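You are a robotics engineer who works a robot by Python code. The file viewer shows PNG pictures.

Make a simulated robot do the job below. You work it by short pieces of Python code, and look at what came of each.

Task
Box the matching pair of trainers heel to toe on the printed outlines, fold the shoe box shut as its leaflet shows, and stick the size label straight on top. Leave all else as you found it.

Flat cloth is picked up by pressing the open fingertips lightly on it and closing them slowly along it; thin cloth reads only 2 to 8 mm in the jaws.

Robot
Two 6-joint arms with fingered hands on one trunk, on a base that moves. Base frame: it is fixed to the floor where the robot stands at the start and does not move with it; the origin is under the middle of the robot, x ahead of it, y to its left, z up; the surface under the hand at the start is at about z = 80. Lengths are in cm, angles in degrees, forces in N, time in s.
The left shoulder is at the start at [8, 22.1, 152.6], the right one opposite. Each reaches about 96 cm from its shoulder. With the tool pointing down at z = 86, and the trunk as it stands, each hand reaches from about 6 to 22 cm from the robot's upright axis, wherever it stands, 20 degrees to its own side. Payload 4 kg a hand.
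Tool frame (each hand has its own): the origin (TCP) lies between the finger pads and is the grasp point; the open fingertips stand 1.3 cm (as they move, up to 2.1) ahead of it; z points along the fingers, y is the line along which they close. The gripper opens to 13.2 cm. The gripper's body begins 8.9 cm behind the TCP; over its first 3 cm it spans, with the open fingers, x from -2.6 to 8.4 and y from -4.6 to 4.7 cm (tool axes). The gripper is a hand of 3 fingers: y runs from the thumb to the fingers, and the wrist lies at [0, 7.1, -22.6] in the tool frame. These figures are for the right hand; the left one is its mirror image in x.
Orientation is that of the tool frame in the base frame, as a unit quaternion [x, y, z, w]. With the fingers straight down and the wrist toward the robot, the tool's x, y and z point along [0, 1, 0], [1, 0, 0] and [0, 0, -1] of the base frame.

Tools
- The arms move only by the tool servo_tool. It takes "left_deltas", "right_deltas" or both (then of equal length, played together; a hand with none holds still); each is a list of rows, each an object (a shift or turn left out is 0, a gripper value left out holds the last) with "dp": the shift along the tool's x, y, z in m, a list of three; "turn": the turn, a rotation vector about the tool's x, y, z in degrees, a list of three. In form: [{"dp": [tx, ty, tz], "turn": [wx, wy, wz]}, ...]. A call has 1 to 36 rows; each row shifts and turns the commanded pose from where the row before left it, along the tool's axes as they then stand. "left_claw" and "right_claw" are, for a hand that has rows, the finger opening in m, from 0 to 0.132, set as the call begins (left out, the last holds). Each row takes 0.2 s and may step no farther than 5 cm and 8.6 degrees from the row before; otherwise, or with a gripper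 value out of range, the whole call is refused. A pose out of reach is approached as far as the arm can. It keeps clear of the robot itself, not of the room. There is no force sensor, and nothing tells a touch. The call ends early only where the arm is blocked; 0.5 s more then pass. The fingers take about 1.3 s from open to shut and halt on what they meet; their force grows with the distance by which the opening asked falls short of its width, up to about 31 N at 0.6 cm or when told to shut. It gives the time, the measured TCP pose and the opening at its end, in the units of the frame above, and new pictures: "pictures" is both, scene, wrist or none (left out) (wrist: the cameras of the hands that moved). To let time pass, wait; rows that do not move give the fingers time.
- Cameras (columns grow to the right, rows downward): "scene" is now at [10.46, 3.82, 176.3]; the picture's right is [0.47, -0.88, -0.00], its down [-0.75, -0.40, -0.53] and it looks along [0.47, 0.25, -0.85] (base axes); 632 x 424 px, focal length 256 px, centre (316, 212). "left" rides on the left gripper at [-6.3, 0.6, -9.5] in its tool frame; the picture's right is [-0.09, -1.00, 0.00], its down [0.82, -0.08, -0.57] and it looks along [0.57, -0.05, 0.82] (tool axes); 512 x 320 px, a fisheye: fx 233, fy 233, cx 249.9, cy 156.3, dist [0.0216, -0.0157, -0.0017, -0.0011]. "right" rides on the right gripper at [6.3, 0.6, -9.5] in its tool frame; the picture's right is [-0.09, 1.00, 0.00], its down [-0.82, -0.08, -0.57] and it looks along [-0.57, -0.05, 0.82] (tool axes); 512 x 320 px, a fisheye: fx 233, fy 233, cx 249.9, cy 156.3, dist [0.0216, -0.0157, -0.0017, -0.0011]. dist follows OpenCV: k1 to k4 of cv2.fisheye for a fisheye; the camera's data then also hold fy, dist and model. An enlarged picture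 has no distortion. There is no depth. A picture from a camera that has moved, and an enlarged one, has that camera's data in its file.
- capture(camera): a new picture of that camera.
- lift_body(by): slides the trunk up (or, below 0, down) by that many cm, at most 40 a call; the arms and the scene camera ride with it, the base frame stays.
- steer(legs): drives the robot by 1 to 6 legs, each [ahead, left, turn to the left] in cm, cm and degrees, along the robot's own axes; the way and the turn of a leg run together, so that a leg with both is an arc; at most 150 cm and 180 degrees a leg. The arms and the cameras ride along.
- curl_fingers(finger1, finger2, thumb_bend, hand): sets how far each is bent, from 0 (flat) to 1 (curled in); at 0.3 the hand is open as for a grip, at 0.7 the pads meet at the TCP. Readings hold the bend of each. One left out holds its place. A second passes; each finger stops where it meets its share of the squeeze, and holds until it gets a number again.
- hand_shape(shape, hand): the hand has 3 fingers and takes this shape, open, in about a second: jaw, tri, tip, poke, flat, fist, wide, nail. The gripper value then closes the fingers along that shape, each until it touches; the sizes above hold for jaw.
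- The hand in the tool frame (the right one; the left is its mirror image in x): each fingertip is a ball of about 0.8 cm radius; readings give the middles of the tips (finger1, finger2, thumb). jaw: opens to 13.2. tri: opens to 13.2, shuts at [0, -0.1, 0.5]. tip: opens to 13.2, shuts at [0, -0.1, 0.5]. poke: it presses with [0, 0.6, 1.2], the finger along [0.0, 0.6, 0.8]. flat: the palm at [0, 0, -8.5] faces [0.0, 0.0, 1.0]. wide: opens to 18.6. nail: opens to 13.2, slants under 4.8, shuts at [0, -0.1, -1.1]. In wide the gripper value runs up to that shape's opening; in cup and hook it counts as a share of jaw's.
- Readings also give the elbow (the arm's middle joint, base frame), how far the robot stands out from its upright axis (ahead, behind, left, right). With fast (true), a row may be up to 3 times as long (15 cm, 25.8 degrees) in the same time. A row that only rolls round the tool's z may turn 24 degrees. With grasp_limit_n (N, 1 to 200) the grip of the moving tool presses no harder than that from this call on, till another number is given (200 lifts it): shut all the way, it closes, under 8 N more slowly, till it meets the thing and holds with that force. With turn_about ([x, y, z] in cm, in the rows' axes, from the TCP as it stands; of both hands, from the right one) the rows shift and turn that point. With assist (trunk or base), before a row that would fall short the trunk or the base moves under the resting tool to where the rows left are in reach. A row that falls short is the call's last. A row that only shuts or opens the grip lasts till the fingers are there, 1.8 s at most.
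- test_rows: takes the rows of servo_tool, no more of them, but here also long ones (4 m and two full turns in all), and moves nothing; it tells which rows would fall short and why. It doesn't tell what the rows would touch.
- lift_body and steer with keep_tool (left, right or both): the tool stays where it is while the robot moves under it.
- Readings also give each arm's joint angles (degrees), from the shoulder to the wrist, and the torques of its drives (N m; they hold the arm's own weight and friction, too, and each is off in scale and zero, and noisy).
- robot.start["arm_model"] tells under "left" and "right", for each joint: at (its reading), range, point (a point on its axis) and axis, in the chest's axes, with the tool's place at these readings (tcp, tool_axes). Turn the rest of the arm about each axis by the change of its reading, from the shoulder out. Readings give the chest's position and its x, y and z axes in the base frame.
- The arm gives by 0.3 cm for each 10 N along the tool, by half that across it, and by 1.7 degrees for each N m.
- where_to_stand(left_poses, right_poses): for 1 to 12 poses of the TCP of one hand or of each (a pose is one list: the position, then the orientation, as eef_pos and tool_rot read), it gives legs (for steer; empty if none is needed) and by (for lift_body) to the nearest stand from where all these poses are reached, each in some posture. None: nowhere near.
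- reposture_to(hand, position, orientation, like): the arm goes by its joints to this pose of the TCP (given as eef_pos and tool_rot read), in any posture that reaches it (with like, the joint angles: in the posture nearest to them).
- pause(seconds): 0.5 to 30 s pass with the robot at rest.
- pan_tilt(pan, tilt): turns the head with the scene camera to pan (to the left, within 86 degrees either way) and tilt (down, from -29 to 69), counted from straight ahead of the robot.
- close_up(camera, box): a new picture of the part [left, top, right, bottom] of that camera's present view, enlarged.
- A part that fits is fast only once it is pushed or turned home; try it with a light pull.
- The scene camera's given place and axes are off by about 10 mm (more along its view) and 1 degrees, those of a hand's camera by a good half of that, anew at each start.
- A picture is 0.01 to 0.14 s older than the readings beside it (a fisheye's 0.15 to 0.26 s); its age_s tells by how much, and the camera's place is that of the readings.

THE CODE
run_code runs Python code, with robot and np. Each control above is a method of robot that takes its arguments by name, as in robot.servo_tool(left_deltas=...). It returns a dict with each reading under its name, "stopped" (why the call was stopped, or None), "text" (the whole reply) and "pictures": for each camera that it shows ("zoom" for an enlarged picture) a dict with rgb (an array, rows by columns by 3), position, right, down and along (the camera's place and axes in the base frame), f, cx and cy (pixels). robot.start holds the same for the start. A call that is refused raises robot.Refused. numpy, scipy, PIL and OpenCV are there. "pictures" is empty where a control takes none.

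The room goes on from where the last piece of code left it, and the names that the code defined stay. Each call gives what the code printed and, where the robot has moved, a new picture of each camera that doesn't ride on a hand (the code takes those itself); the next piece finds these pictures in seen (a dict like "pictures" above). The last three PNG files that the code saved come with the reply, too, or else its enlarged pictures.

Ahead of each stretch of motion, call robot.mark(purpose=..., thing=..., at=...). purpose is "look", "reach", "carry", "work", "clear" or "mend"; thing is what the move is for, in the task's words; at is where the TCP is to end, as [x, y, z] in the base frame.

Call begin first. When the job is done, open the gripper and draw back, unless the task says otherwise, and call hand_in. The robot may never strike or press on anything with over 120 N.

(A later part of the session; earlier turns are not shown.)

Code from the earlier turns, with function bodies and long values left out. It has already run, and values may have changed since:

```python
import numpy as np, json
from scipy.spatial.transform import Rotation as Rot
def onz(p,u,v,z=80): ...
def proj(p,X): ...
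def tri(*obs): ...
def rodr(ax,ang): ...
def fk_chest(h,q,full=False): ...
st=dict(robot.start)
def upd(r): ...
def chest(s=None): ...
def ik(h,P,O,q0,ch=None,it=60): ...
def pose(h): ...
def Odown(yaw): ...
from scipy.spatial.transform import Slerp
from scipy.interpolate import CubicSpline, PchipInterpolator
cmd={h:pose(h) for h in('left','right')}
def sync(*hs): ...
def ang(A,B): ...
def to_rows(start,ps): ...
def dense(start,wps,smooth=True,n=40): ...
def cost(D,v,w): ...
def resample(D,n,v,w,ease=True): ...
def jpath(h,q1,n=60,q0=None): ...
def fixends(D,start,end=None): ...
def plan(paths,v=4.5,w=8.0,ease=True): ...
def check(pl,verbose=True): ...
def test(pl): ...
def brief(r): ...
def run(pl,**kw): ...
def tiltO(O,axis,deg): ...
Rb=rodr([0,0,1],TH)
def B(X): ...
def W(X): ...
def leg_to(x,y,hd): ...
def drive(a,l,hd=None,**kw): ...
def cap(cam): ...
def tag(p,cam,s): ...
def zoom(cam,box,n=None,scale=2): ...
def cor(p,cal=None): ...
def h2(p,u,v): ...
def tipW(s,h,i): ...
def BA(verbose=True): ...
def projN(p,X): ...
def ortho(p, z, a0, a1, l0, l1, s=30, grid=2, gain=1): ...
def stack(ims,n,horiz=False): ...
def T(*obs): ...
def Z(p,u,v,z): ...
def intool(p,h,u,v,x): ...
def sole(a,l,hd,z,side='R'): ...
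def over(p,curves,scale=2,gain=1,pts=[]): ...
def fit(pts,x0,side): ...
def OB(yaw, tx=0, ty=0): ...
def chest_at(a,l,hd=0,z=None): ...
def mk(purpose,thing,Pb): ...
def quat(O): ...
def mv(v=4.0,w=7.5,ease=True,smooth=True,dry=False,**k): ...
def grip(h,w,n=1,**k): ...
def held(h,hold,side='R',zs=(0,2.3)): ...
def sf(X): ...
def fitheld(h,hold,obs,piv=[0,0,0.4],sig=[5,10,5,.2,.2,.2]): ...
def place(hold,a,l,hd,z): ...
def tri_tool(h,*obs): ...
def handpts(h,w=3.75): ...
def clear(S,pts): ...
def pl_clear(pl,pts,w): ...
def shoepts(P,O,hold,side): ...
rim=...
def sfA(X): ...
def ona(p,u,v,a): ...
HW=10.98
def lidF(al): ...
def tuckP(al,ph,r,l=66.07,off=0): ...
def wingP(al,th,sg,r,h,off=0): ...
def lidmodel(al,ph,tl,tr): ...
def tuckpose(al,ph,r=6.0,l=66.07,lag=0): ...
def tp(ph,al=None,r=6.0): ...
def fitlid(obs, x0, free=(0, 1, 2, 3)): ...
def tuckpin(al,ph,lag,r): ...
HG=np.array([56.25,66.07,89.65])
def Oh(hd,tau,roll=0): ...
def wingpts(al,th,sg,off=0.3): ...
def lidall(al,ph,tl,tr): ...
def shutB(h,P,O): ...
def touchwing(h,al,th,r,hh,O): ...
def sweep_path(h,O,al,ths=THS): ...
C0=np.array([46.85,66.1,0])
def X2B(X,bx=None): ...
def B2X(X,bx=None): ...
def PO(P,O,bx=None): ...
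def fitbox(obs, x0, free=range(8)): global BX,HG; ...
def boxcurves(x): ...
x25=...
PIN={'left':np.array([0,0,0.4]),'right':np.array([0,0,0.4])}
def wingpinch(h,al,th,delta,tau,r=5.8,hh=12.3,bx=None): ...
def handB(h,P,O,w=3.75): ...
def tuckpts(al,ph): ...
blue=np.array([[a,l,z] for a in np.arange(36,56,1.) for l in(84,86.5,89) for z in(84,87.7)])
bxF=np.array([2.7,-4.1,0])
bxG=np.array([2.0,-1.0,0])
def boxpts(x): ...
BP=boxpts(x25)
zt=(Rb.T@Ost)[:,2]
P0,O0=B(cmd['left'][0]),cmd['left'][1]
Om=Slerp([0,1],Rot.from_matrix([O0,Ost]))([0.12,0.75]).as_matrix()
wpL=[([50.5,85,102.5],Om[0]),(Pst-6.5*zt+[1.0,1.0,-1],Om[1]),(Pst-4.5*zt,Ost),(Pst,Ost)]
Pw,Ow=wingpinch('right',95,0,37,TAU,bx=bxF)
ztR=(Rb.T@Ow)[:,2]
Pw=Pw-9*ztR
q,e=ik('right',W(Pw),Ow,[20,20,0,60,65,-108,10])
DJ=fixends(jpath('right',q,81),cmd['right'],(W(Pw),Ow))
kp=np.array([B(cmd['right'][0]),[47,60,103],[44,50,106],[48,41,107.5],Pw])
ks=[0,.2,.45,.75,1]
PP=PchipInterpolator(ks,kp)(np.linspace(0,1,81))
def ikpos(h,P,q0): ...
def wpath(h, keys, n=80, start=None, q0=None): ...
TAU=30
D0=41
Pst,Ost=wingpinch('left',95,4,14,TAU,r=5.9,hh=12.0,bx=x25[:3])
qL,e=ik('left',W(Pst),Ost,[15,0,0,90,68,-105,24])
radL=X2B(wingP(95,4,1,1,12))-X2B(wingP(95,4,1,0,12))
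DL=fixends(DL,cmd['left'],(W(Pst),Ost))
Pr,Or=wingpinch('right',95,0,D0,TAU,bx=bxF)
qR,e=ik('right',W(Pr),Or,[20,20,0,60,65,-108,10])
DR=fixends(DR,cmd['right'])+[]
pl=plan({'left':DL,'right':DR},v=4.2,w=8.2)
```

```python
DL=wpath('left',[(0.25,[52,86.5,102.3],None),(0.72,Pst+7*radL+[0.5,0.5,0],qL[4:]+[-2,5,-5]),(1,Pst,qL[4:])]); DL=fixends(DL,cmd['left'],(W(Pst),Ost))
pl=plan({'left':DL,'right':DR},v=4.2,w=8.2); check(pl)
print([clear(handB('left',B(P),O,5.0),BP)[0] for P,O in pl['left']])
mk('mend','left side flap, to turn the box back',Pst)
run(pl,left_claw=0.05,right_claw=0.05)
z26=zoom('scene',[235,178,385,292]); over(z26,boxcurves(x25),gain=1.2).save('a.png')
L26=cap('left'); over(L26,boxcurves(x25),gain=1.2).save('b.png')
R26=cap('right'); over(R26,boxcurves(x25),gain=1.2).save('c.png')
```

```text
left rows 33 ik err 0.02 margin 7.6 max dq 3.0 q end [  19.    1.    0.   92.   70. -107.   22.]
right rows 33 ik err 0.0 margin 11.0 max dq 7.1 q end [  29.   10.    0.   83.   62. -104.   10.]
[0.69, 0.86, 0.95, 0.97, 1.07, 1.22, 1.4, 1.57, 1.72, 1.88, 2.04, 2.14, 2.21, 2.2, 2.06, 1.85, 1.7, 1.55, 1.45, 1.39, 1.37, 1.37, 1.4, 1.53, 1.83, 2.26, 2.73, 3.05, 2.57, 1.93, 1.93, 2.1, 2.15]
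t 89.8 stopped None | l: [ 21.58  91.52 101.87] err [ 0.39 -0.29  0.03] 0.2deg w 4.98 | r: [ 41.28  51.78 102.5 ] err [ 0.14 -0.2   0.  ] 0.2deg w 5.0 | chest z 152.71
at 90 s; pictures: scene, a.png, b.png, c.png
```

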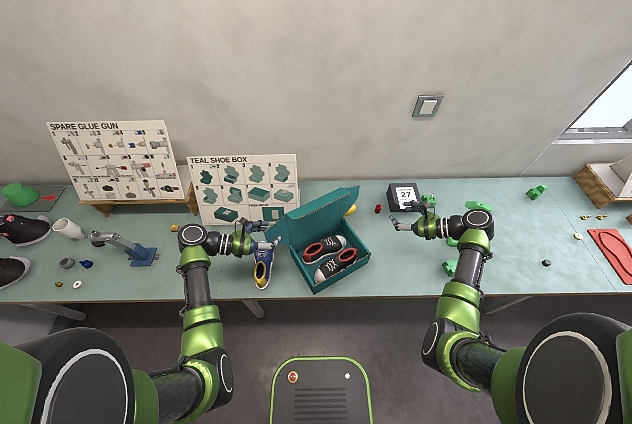

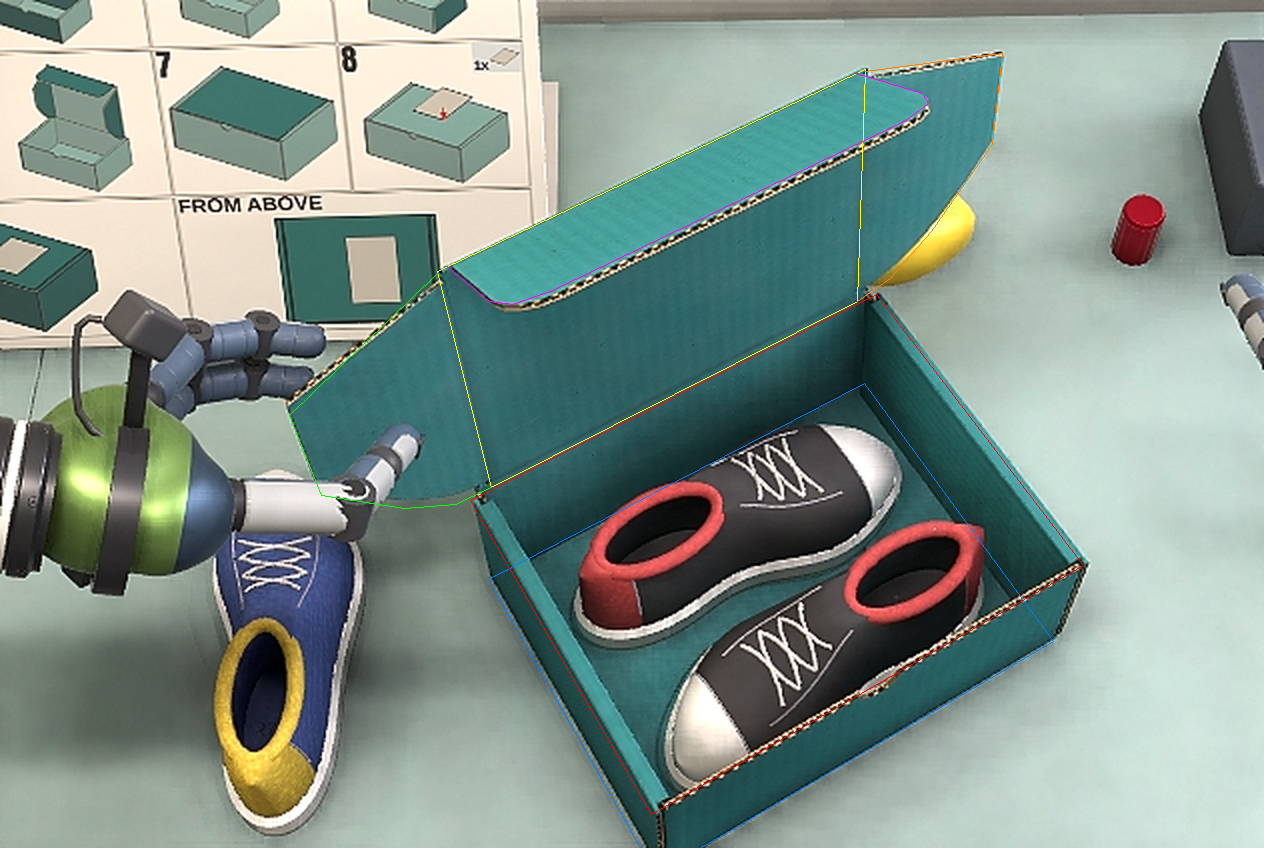

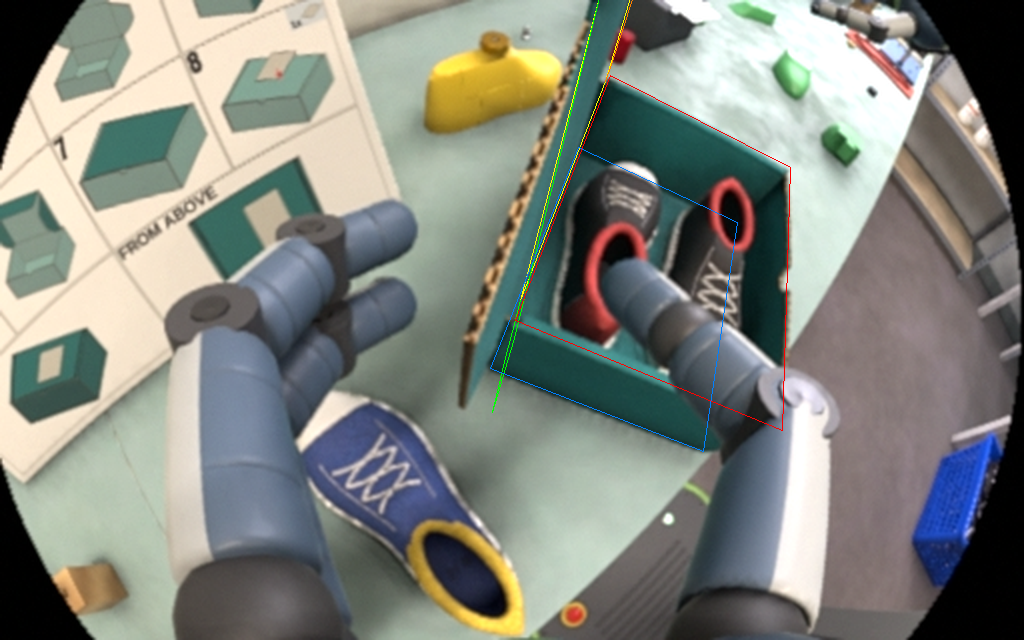

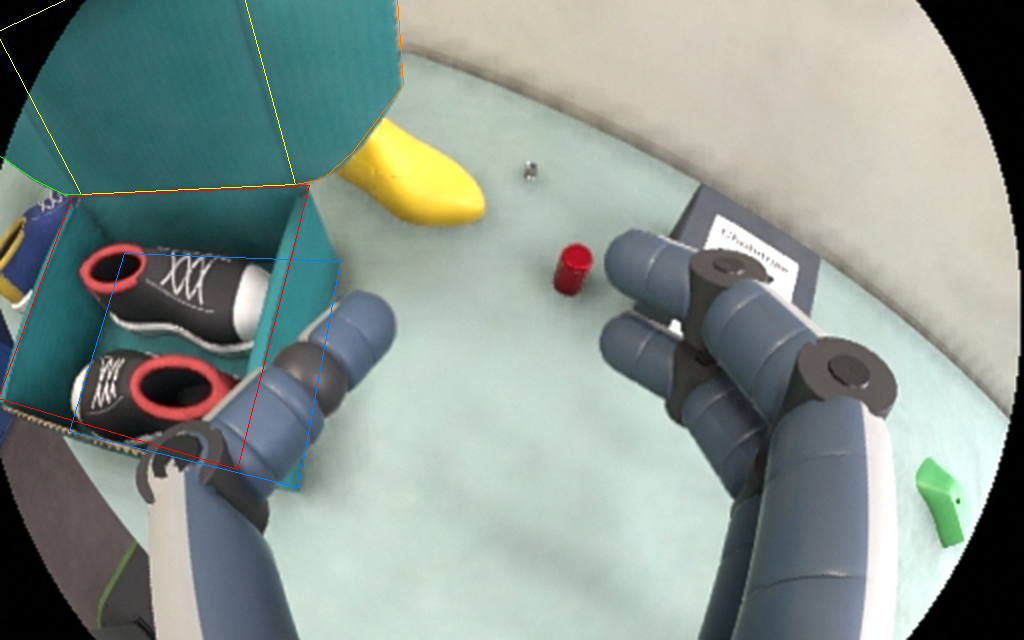

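```python
ICR=X2B([47.6,61.8,0],x25[:3])
def bx_at(yaw):
    c=ICR+rodr([0,0,1],yaw-x25[2])@(C0+[x25[0],x25[1],0]-ICR); return np.array([c[0]-C0[0],c[1]-C0[1],yaw])
print(ICR,bx_at(0))
Pl,Ol=wingpinch('left',95,0,D0-2,TAU,bx=bx_at(0)); SL=Slerp([0,1],Rot.from_matrix([cmd['left'][1],Ol]))
wp=[]
for t in np.linspace(0.15,1,6):
    O=SL(t).as_matrix(); X=X2B(wingP(95+3*t,2-5*t,1,5.0,12.1,-0.8),bx_at(29.3*(1-t)))
    wp.append((X-(Rb.T@O)@[0,-2.1,0.4],O))
print(B(cmd['left'][0]),np.array([p for p,o in wp]))
mk('mend','shoe box, turned square again',wp[-1][0])
mv(left=wp,v=1.4,left_claw=0.025)
x27=np.r_[bx_at(0),95,58,0,0,56.2]
z27=zoom('scene',[235,178,385,292]); over(z27,boxcurves(x27),gain=1.2).save('a.png')
L27=cap('left'); over(L27,boxcurves(x27),gain=1.2).save('b.png')
R27=cap('right'); over(R27,boxcurves(x27),gain=1.2).save('c.png'); print(st['left_fingertips'])
```

```text
[50.56 57.75  0.  ] [ 2.96 -4.05  0.  ]
[ 48.12  81.01 101.84] [[ 51.24  81.57 101.82]
 [ 53.37  81.57 101.82]
 [ 55.49  81.38 101.81]
 [ 57.6   80.99 101.81]
 [ 59.68  80.41 101.8 ]
 [ 61.69  79.63 101.78]]
t 92.5 stopped None | l: [ 34.68  94.5  101.74] err [ 0.14 -0.12 -0.04] 0.3deg w 2.45 | r: [ 41.27  51.78 102.51] err [ 0.13 -0.2   0.01] 0.2deg w 5.0 | chest z 152.67
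[[-1.21, 2.14, 0.56], [1.17, 2.1, 0.59], [0.02, -2.05, 0.38]]
at 93 s; pictures: scene, a.png, b.png, c.png
```

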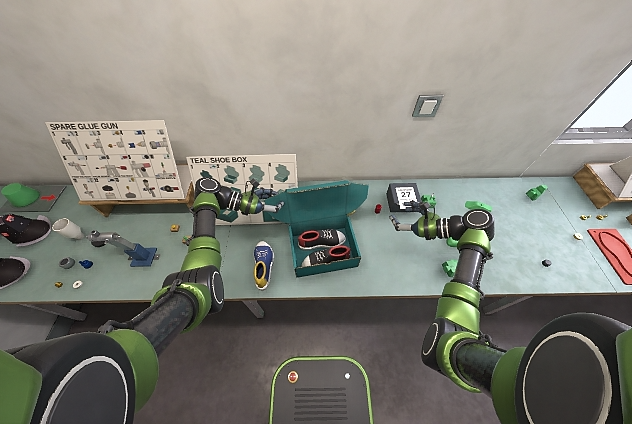

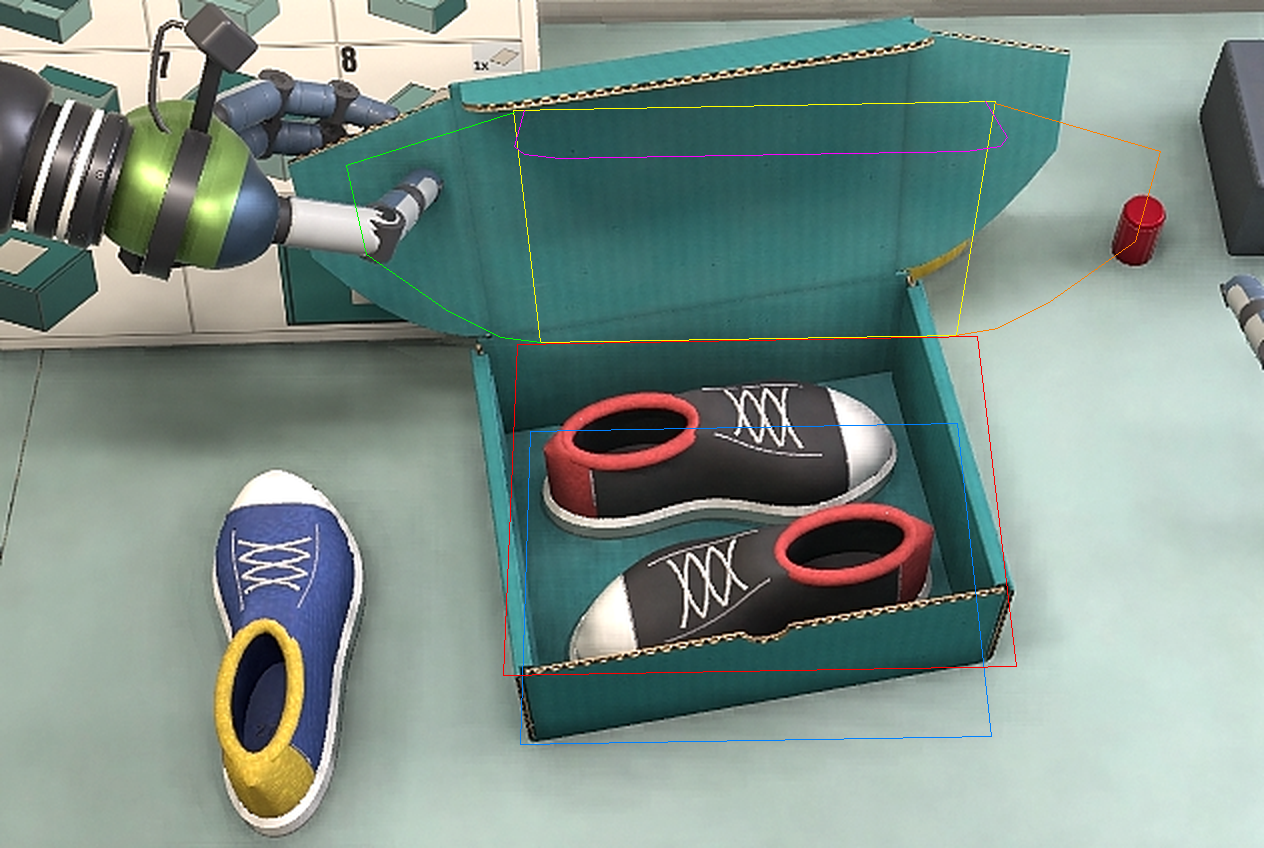

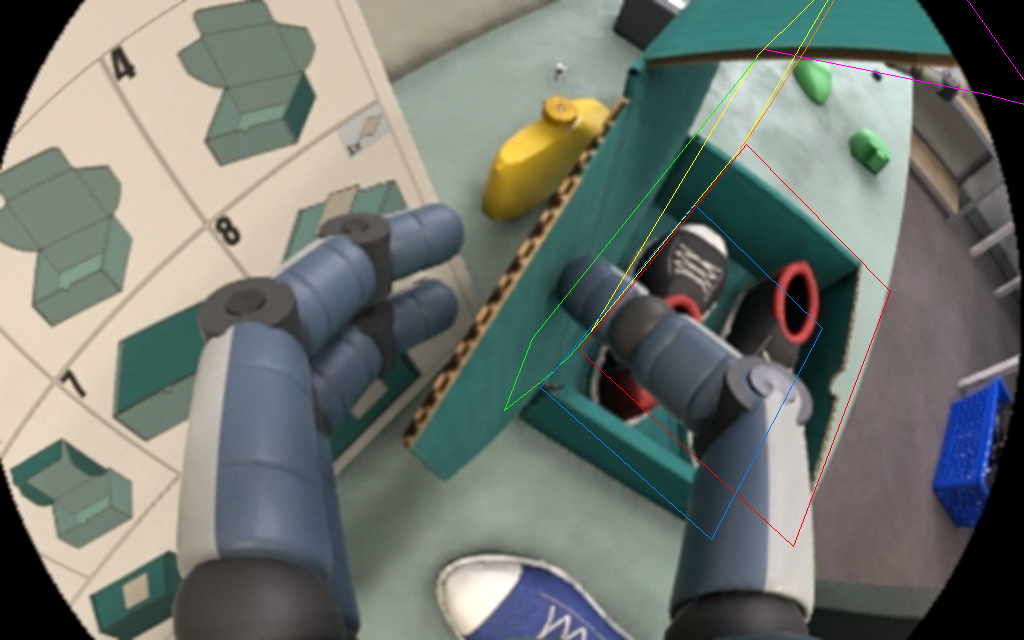

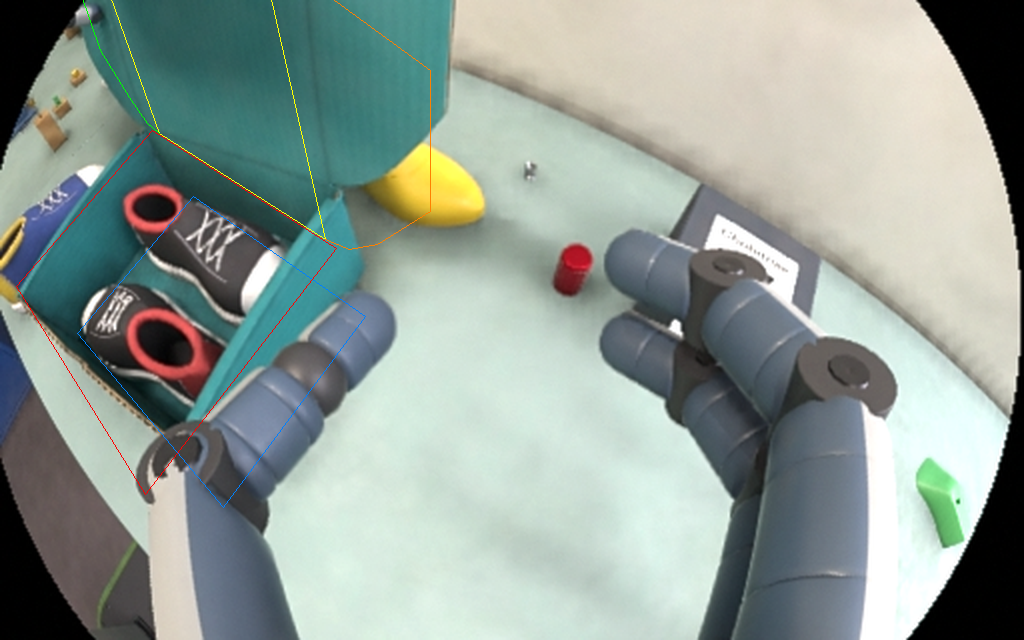

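```python
x27=fitbox([('FRt',h2(z27,1013,586)),('FRb',h2(z27,990,660)),('BRt',h2(z27,920,277)),('BLt',h2(z27,472,346)),('FLt',h2(z27,518,670)),('FLb',h2(z27,530,741)),('nL',h2(z27,450,90)),('nR',h2(z27,913,24)),('wLt',h2(z27,290,163)),('wRt',h2(z27,1069,51)),('wRb',h2(z27,1058,148)),('wLt',h2(L27,408,446)),('wLb',h2(L27,445,479)),('wRb',h2(R27,446,108)),('FRt',h2(L27,861,264)),('tR',h2(z27,932,40)),('tL',h2(z27,468,108))],[4,-2,9,98,58,-3,-2,56.3])
over(z27,boxcurves(x27),gain=1.2).save('a.png')
print('thumb',B2X(B(tipW(st,'left',2))))
for bx in(x27[:3],[4.3,-2,0]):
  for d in(41,50):
    Pr,Or=wingpinch('right',x27[3],0,d,TAU,bx=bx); print(bx,d,Pr,*ik('right',W(Pr),Or,[20,20,0,60,65,-108,10]))
    Pr,Or=wingpinch('left',x27[3],0,d,TAU,bx=bx); print('   left',Pr,*ik('left',W(Pr),Or,[20,20,0,60,65,-108,10]))
```

```text
da,dl,yaw [ 4.95 -2.79  9.3 ] lid,tuck,wl,wr [98.7 55.8 -2.9 -1.1] hinge 56.31 res [0.13 0.17 0.12 0.24 0.24 0.08 0.08 0.04 0.21 0.05 0.16 0.29 0.24 0.17 0.59 0.04 0.21]
thumb [ 57.69  79.14 101.64]
[ 4.95 -2.79  9.3 ] 41 [ 65.67  48.28 102.02] [  13.78   49.43    0.     18.44   56.88 -106.47   -3.34] 1.0127549032448409
   left [ 60.16  81.91 102.02] [  14.91   19.47    0.     69.54   67.63 -101.02   24.21] 0.00010191542424046889
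[ 4.95 -2.79  9.3 ] 50 [ 65.63  48.31 102.02] [  13.62   38.03    0.     40.06   62.25 -103.65   10.21] 0.006871031452662711
   left [ 60.13  81.87 102.02] [ 13.51  14.13   0.    77.89  66.97 -92.64  30.89] 0.0005677262491041101
[4.3, -2, 0] 41 [ 62.42  47.03 102.02] [  15.95   30.94    0.     51.6    64.15 -107.75   13.76] 0.0005245835270642369
   left [ 62.42  81.11 102.02] [  13.87   29.81    0.     53.36   64.97 -106.24   15.31] 0.0005102523618634396
[4.3, -2, 0] 50 [ 62.38  47.07 102.02] [  15.32   24.      0.     63.55   65.79 -100.99   22.28] 0.0001300436775069815
   left [ 62.38  81.07 102.02] [ 13.1   23.09   0.    64.84  66.22 -99.19  23.57] 0.0001966884227026495
at 93 s; pictures: a.png
```

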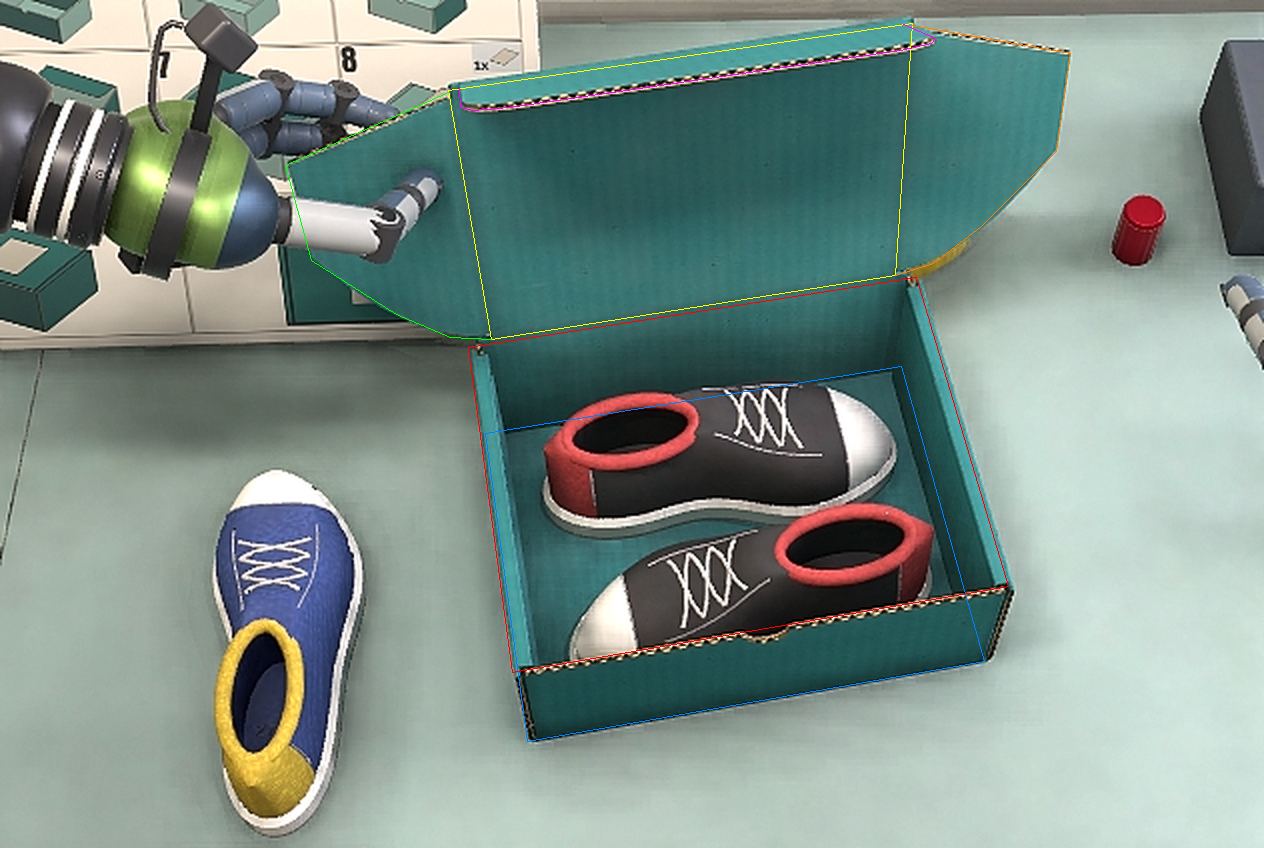

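```python
BP=boxpts(x27)
Pr,Or=wingpinch('right',97,0,46,TAU,r=6.0); Pl,Ol=wingpinch('left',97,-1,38,TAU,r=6.0)
radR=X2B(wingP(97,0,-1,1,12))-X2B(wingP(97,0,-1,0,12))
Oa=Slerp([0,1],Rot.from_matrix([cmd['right'][1],Or]))(0.3).as_matrix()
DR=dense(cmd['right'],[(W(Pr+6*radR+[-1.5,0,0]),Oa),(W(Pr),Or)])
DL=dense(cmd['left'],[(W(Pl),Ol)])
pl=plan({'left':DL,'right':DR},v=2.4,w=6); check(pl); test(pl)
for h in pl: print(h,[clear(handB(h,B(P),O,4.0),BP)[0] for P,O in pl[h]])
```

```text
left rows 9 ik err 0.01 margin 9.3 max dq 1.5 q end [  16.   21.    0.   67.   67. -104.   20.]
right rows 9 ik err 0.01 margin 9.5 max dq 9.2 q end [  14.   42.    0.   33.   61. -105.    3.]
every row is in reach
left fingertips at the last pose, as now bent (base frame): [[34.2, 97.8, 102.6], [33.0, 98.2, 100.6], [31.6, 94.3, 102.1]]
right fingertips at the last pose, as now bent (base frame): [[51.1, 65.5, 102.5], [50.5, 64.2, 100.6], [44.5, 67.0, 102.2]]
left [0.68, 0.84, 1.0, 1.16, 1.27, 1.04, 0.82, 0.6, 0.48]
right [12.13, 10.04, 7.94, 5.84, 3.72, 2.17, 1.58, 1.01, 0.31]
at 93 s; pictures: scene
```

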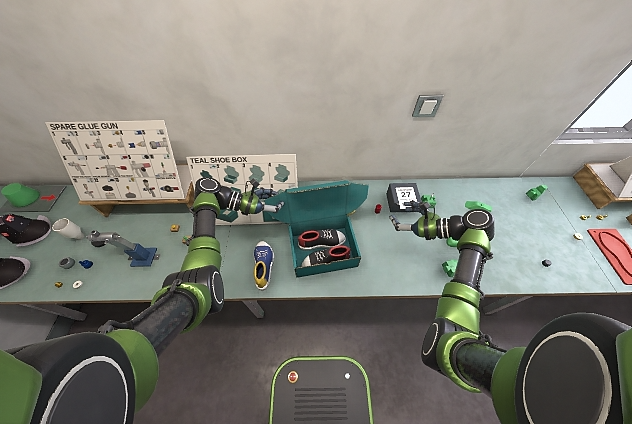

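```python
mk('reach','both side flaps of the lid',Pr)
run(pl,left_claw=0.035,right_claw=0.04)
z28=zoom('scene',[235,170,385,284]); over(z28,boxcurves(x27),gain=1.2).save('a.png')
L28=cap('left'); over(L28,boxcurves(x27),gain=1.2).save('b.png')
R28=cap('right'); over(R28,boxcurves(x27),gain=1.2).save('c.png')
```

```text
t 95.8 stopped None | l: [ 32.35  96.29 102.02] err [ 0.27 -0.13 -0.03] 0.3deg w 3.53 | r: [ 47.73  65.59 101.99] err [ 0.12 -0.05 -0.08] 0.4deg w 3.96 | chest z 152.6
at 96 s; pictures: scene, a.png, b.png, c.png
```

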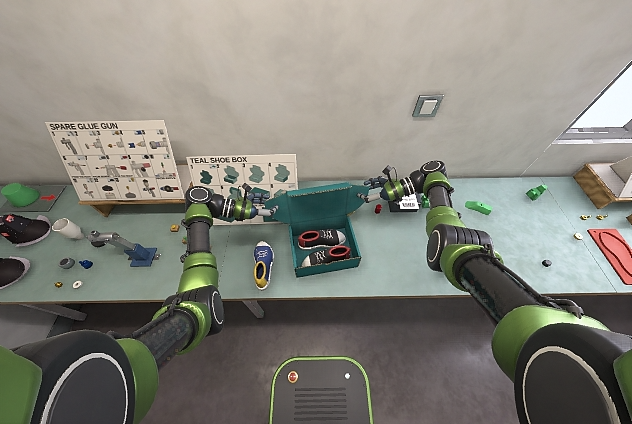

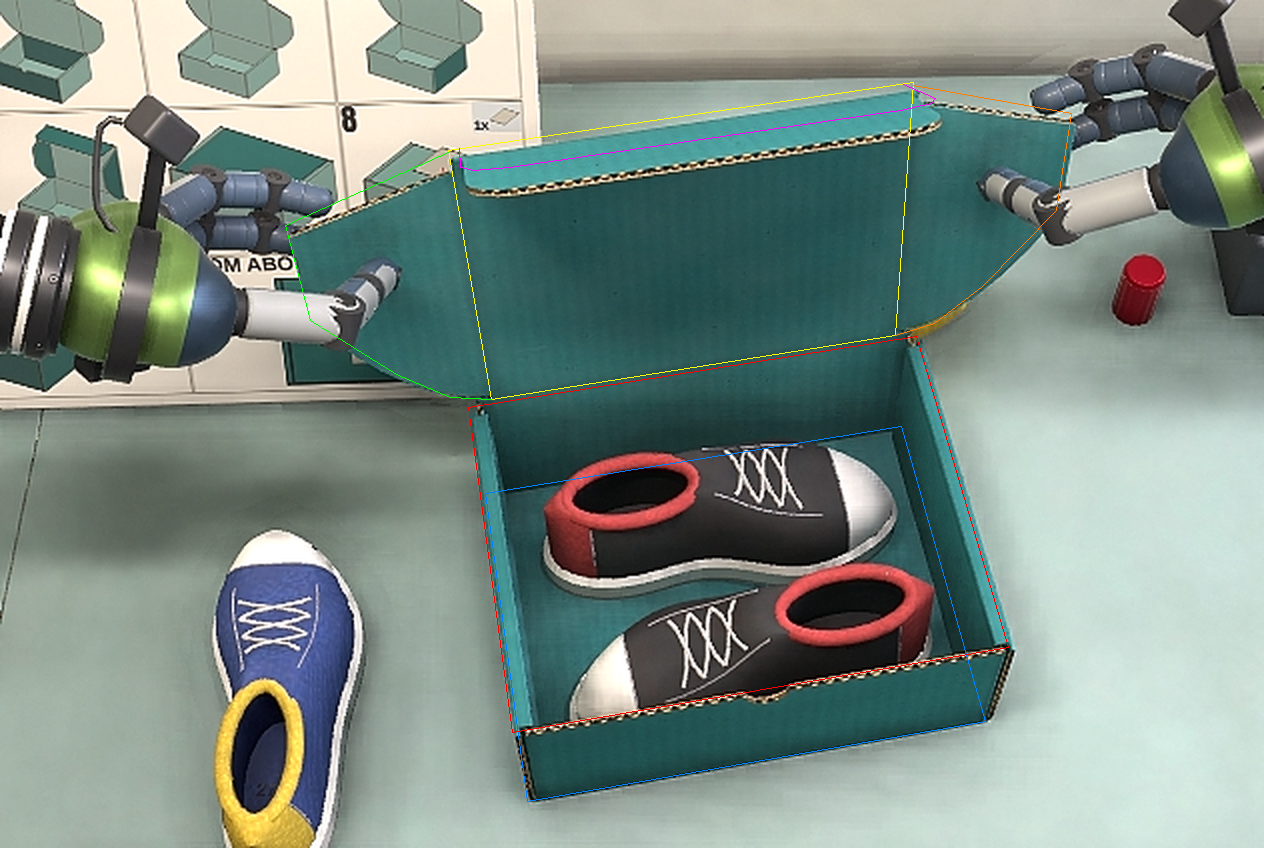

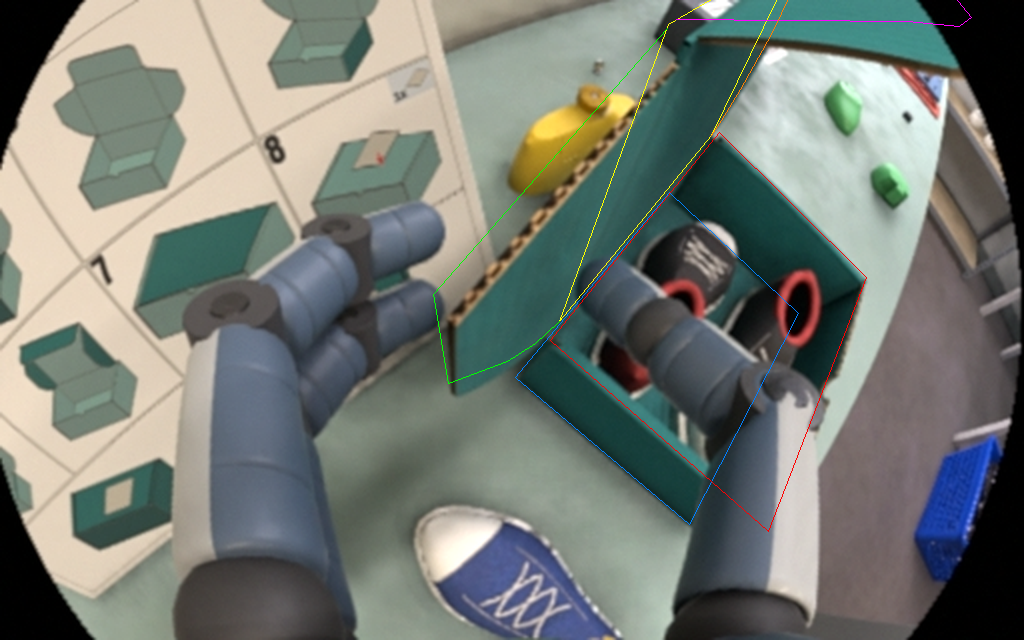

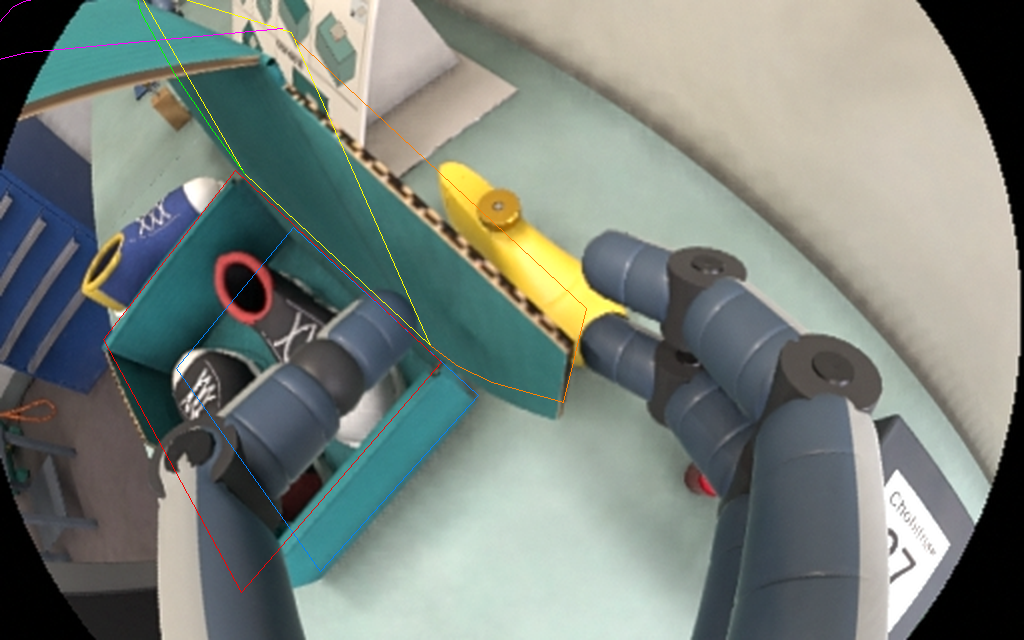

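```python
mk('work','pinch both side flaps',B(cmd['right'][0]))
r=upd(robot.servo_tool(left_deltas=[{}],right_deltas=[{}],left_claw=0.0,right_claw=0.0,grasp_limit_n=26)); brief(r); print(st['left_fingertips'],st['right_fingertips'])
def look(x,tagn):
    z=zoom('scene',[235,170,385,284]); Lp=cap('left'); Rp=cap('right')
    for p,n in((z,'a'),(Lp,'b'),(Rp,'c')): over(p,boxcurves(x),gain=1.2).save(n+'.png')
    return z,Lp,Rp
z29,L29,R29=look(x27,29)
```

```text
t 98.0 stopped None | l: [ 32.39  96.24 101.99] err [ 0.31 -0.18 -0.06] 0.3deg w 0.68 | r: [ 47.59  65.7  102.01] err [-0.02  0.06 -0.06] 0.3deg w 0.9 | chest z 152.6
[[-1.2, 0.33, 0.42], [1.29, 0.91, 0.44], [0.06, -0.83, 0.16]] [[1.18, 0.52, 0.4], [-1.21, 1.34, 0.46], [0.09, -0.99, 0.13]]
at 98 s; pictures: scene, a.png, b.png, c.png
```

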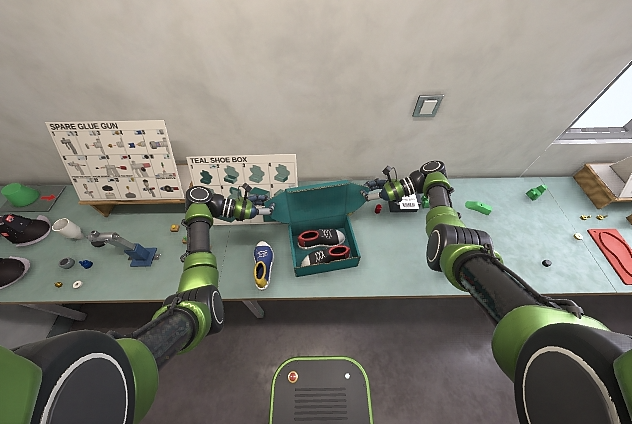

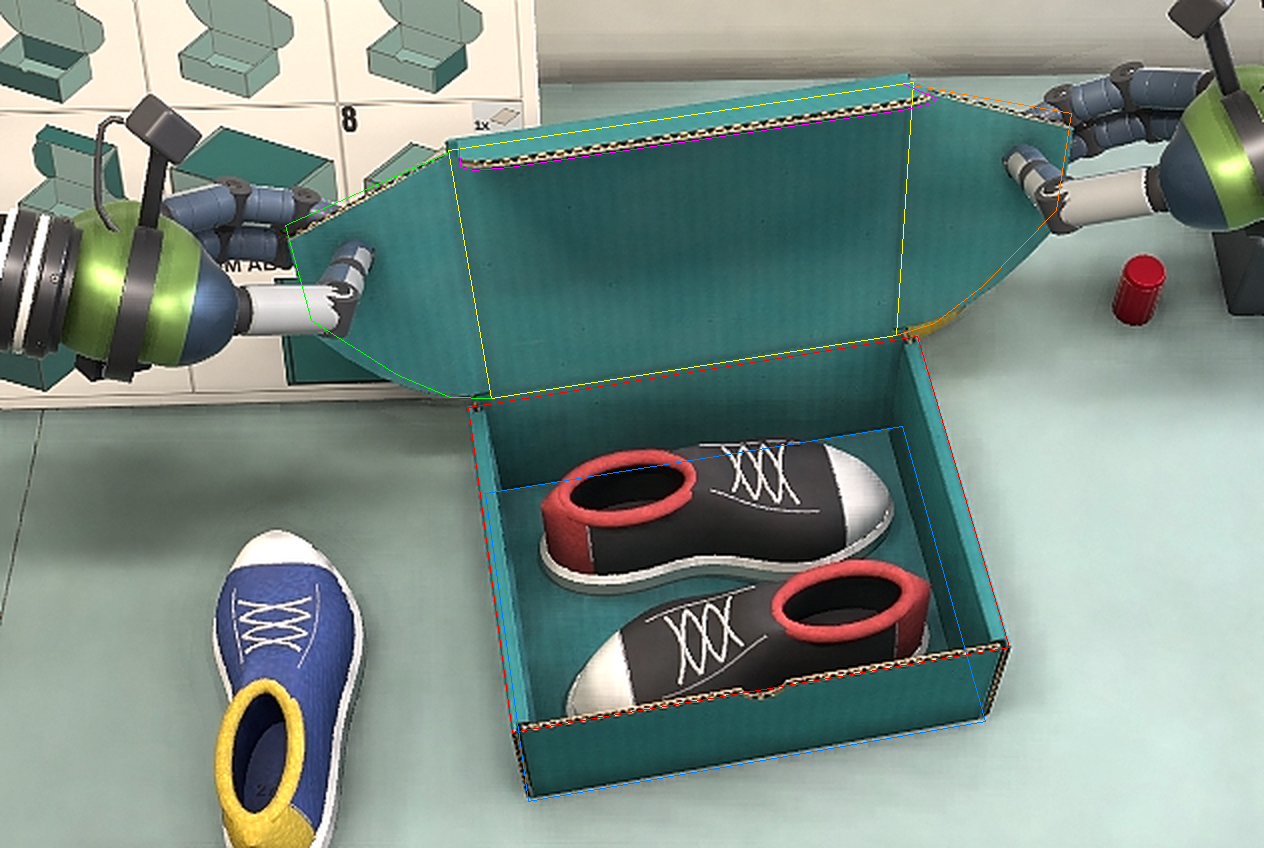

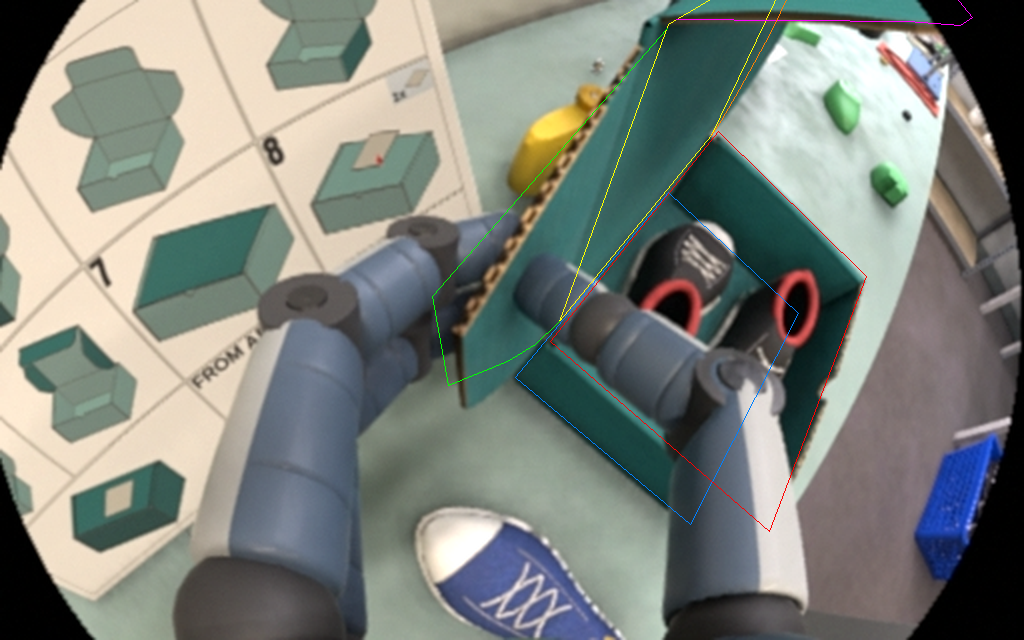

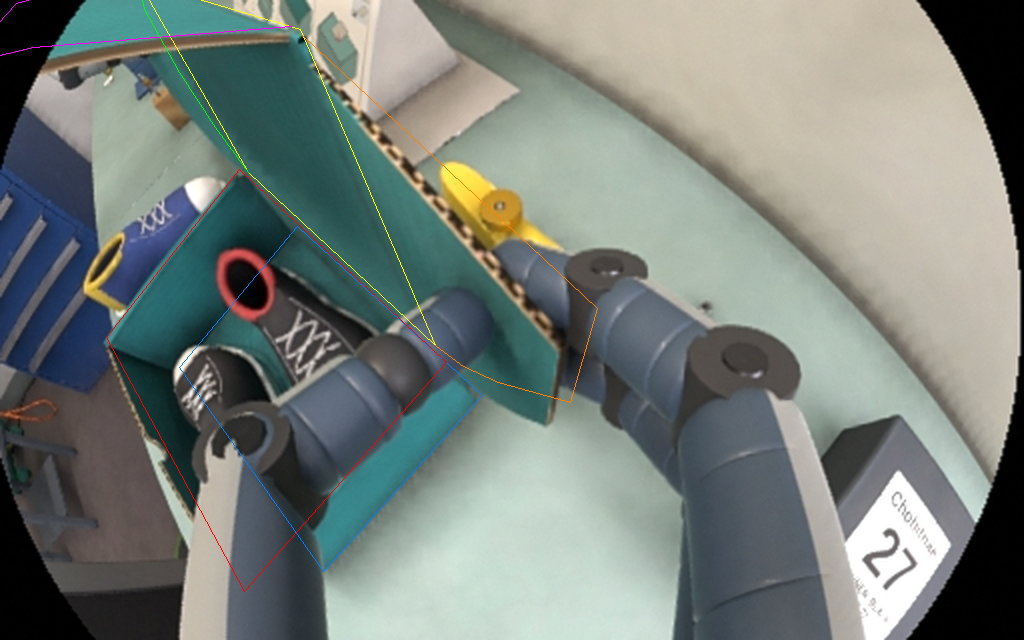

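```python
x29=fitbox([('FRt',h2(z29,1009,642)),('FRb',h2(z29,987,716)),('BRt',h2(z29,917,336)),('BLt',h2(z29,469,405)),('FLt',h2(z29,515,727)),('FLb',h2(z29,528,797)),('nL',h2(z29,448,148)),('nR',h2(z29,910,80)),('wLt',h2(z29,292,237)),('wRt',h2(z29,1070,128)),('wLt',h2(L29,461,333)),('wLb',h2(L29,465,405)),('wRt',h2(R29,556,343)),('wRb',h2(R29,550,422)),('tL',h2(z29,463,163))],x27)
PIN={'left':np.array([0,-0.1,0.3]),'right':np.array([0,0,0.3])}
def pinrh(h,x):
    P,O=pose(h); X=B2X(B(P+O@PIN[h]),x[:3]); sg=1 if h=='left' else -1; e,n=lidF(x[3]); d=X-HG-[0,sg*HW,0]
    return np.hypot(d[1],d@n),d@e,np.degrees(np.arctan2(d@n,sg*d[1]))
RH={h:pinrh(h,x29) for h in PIN}; print(RH)
def foldwp(states):
    out={h:[] for h in PIN}
    for al,th,dl,bx,tau in states:
        for h in PIN: out[h].append(wingpinch(h,al,th,dl,tau,r=RH[h][0],hh=RH[h][1],bx=np.array(bx,float)))
    return out
bxG=np.array([4.0,-2.0,0]); b0=x29[:3]
def mixb(t): return b0+(bxG-b0)*t
wp=foldwp([(98.5,18,30,mixb(.35),TAU),(98,28,23,mixb(.7),TAU),(97.5,39,15,mixb(1),TAU),(97,50,8,mixb(1),TAU)])
for h in wp: print(h,B(cmd[h][0]),np.array([p for p,o in wp[h]]))
pl=mv(left=wp['left'],right=wp['right'],v=0.9,w=3,dry=True)
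```

```text
da,dl,yaw [ 5.16 -2.7   9.51] lid,tuck,wl,wr [98.3 54.5  5.7  8.9] hinge 56.36 res [0.06 0.07 0.06 0.12 0.13 0.03 0.08 0.03 0.36 0.23 0.18 0.08 0.08 0.08 0.33]
{'left': (np.float64(5.612969367154138), np.float64(12.285456103031136), np.float64(1.6989763352829377)), 'right': (np.float64(6.113645647684972), np.float64(12.24446605599005), np.float64(4.755957216203744))}
left [ 59.9   82.09 102.05] [[ 59.41  81.17 102.2 ]
 [ 59.    80.52 102.33]
 [ 58.44  79.74 102.44]
 [ 57.53  79.   102.53]]
right [ 65.33  48.04 102.07] [[ 62.8   47.71 102.2 ]
 [ 60.34  47.68 102.33]
 [ 58.07  48.09 102.45]
 [ 57.09  48.91 102.54]]
left rows 11 ik err 0.01 margin 11.4 max dq 2.3 q end [ 11.   9.   0.  86.  66. -92.  32.]
right rows 11 ik err 0.0 margin 8.2 max dq 6.8 q end [ 14.   9.   0.  86.  66. -95.  31.]
every row is in reach
left fingertips at the last pose, as now bent (base frame): [[32.0, 92.8, 103.3], [30.8, 93.5, 101.3], [30.9, 91.7, 102.5]]
right fingertips at the last pose, as now bent (base frame): [[40.6, 64.3, 103.2], [40.1, 62.9, 101.3], [38.9, 64.5, 102.5]]
at 98 s; pictures: scene
```

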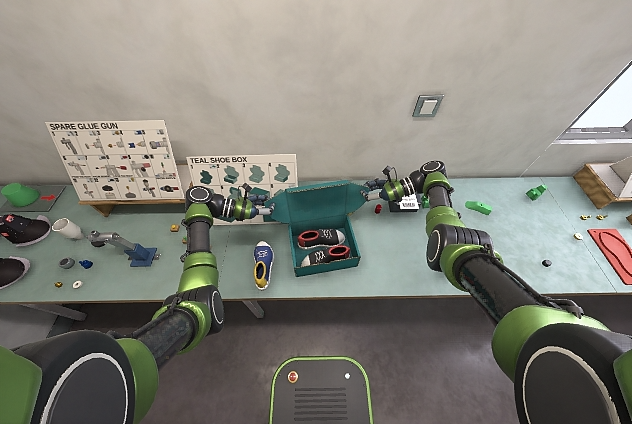

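```python
mk('work','fold both side flaps of the lid in',wp['right'][-1][0])
run(pl); print(st['left_fingertips'],st['right_fingertips'])
x30=np.r_[bxG,97,56,50,50,56.3]
z30,L30,R30=look(x30,30)
```

```text
t 100.8 stopped None | l: [ 30.9   92.8  102.51] err [ 0.13  0.05 -0.02] 0.1deg w 0.54 | r: [ 39.44  63.61 102.55] err [-0.07 -0.35  0.01] 0.3deg w 0.83 | chest z 152.65
[[-1.14, 0.45, 0.27], [1.22, 0.84, 0.36], [-0.09, -0.81, 0.23]] [[1.19, 0.64, 0.39], [-1.19, 0.84, 0.22], [-0.04, -0.69, 0.1]]
at 101 s; pictures: scene, a.png, b.png, c.png
```

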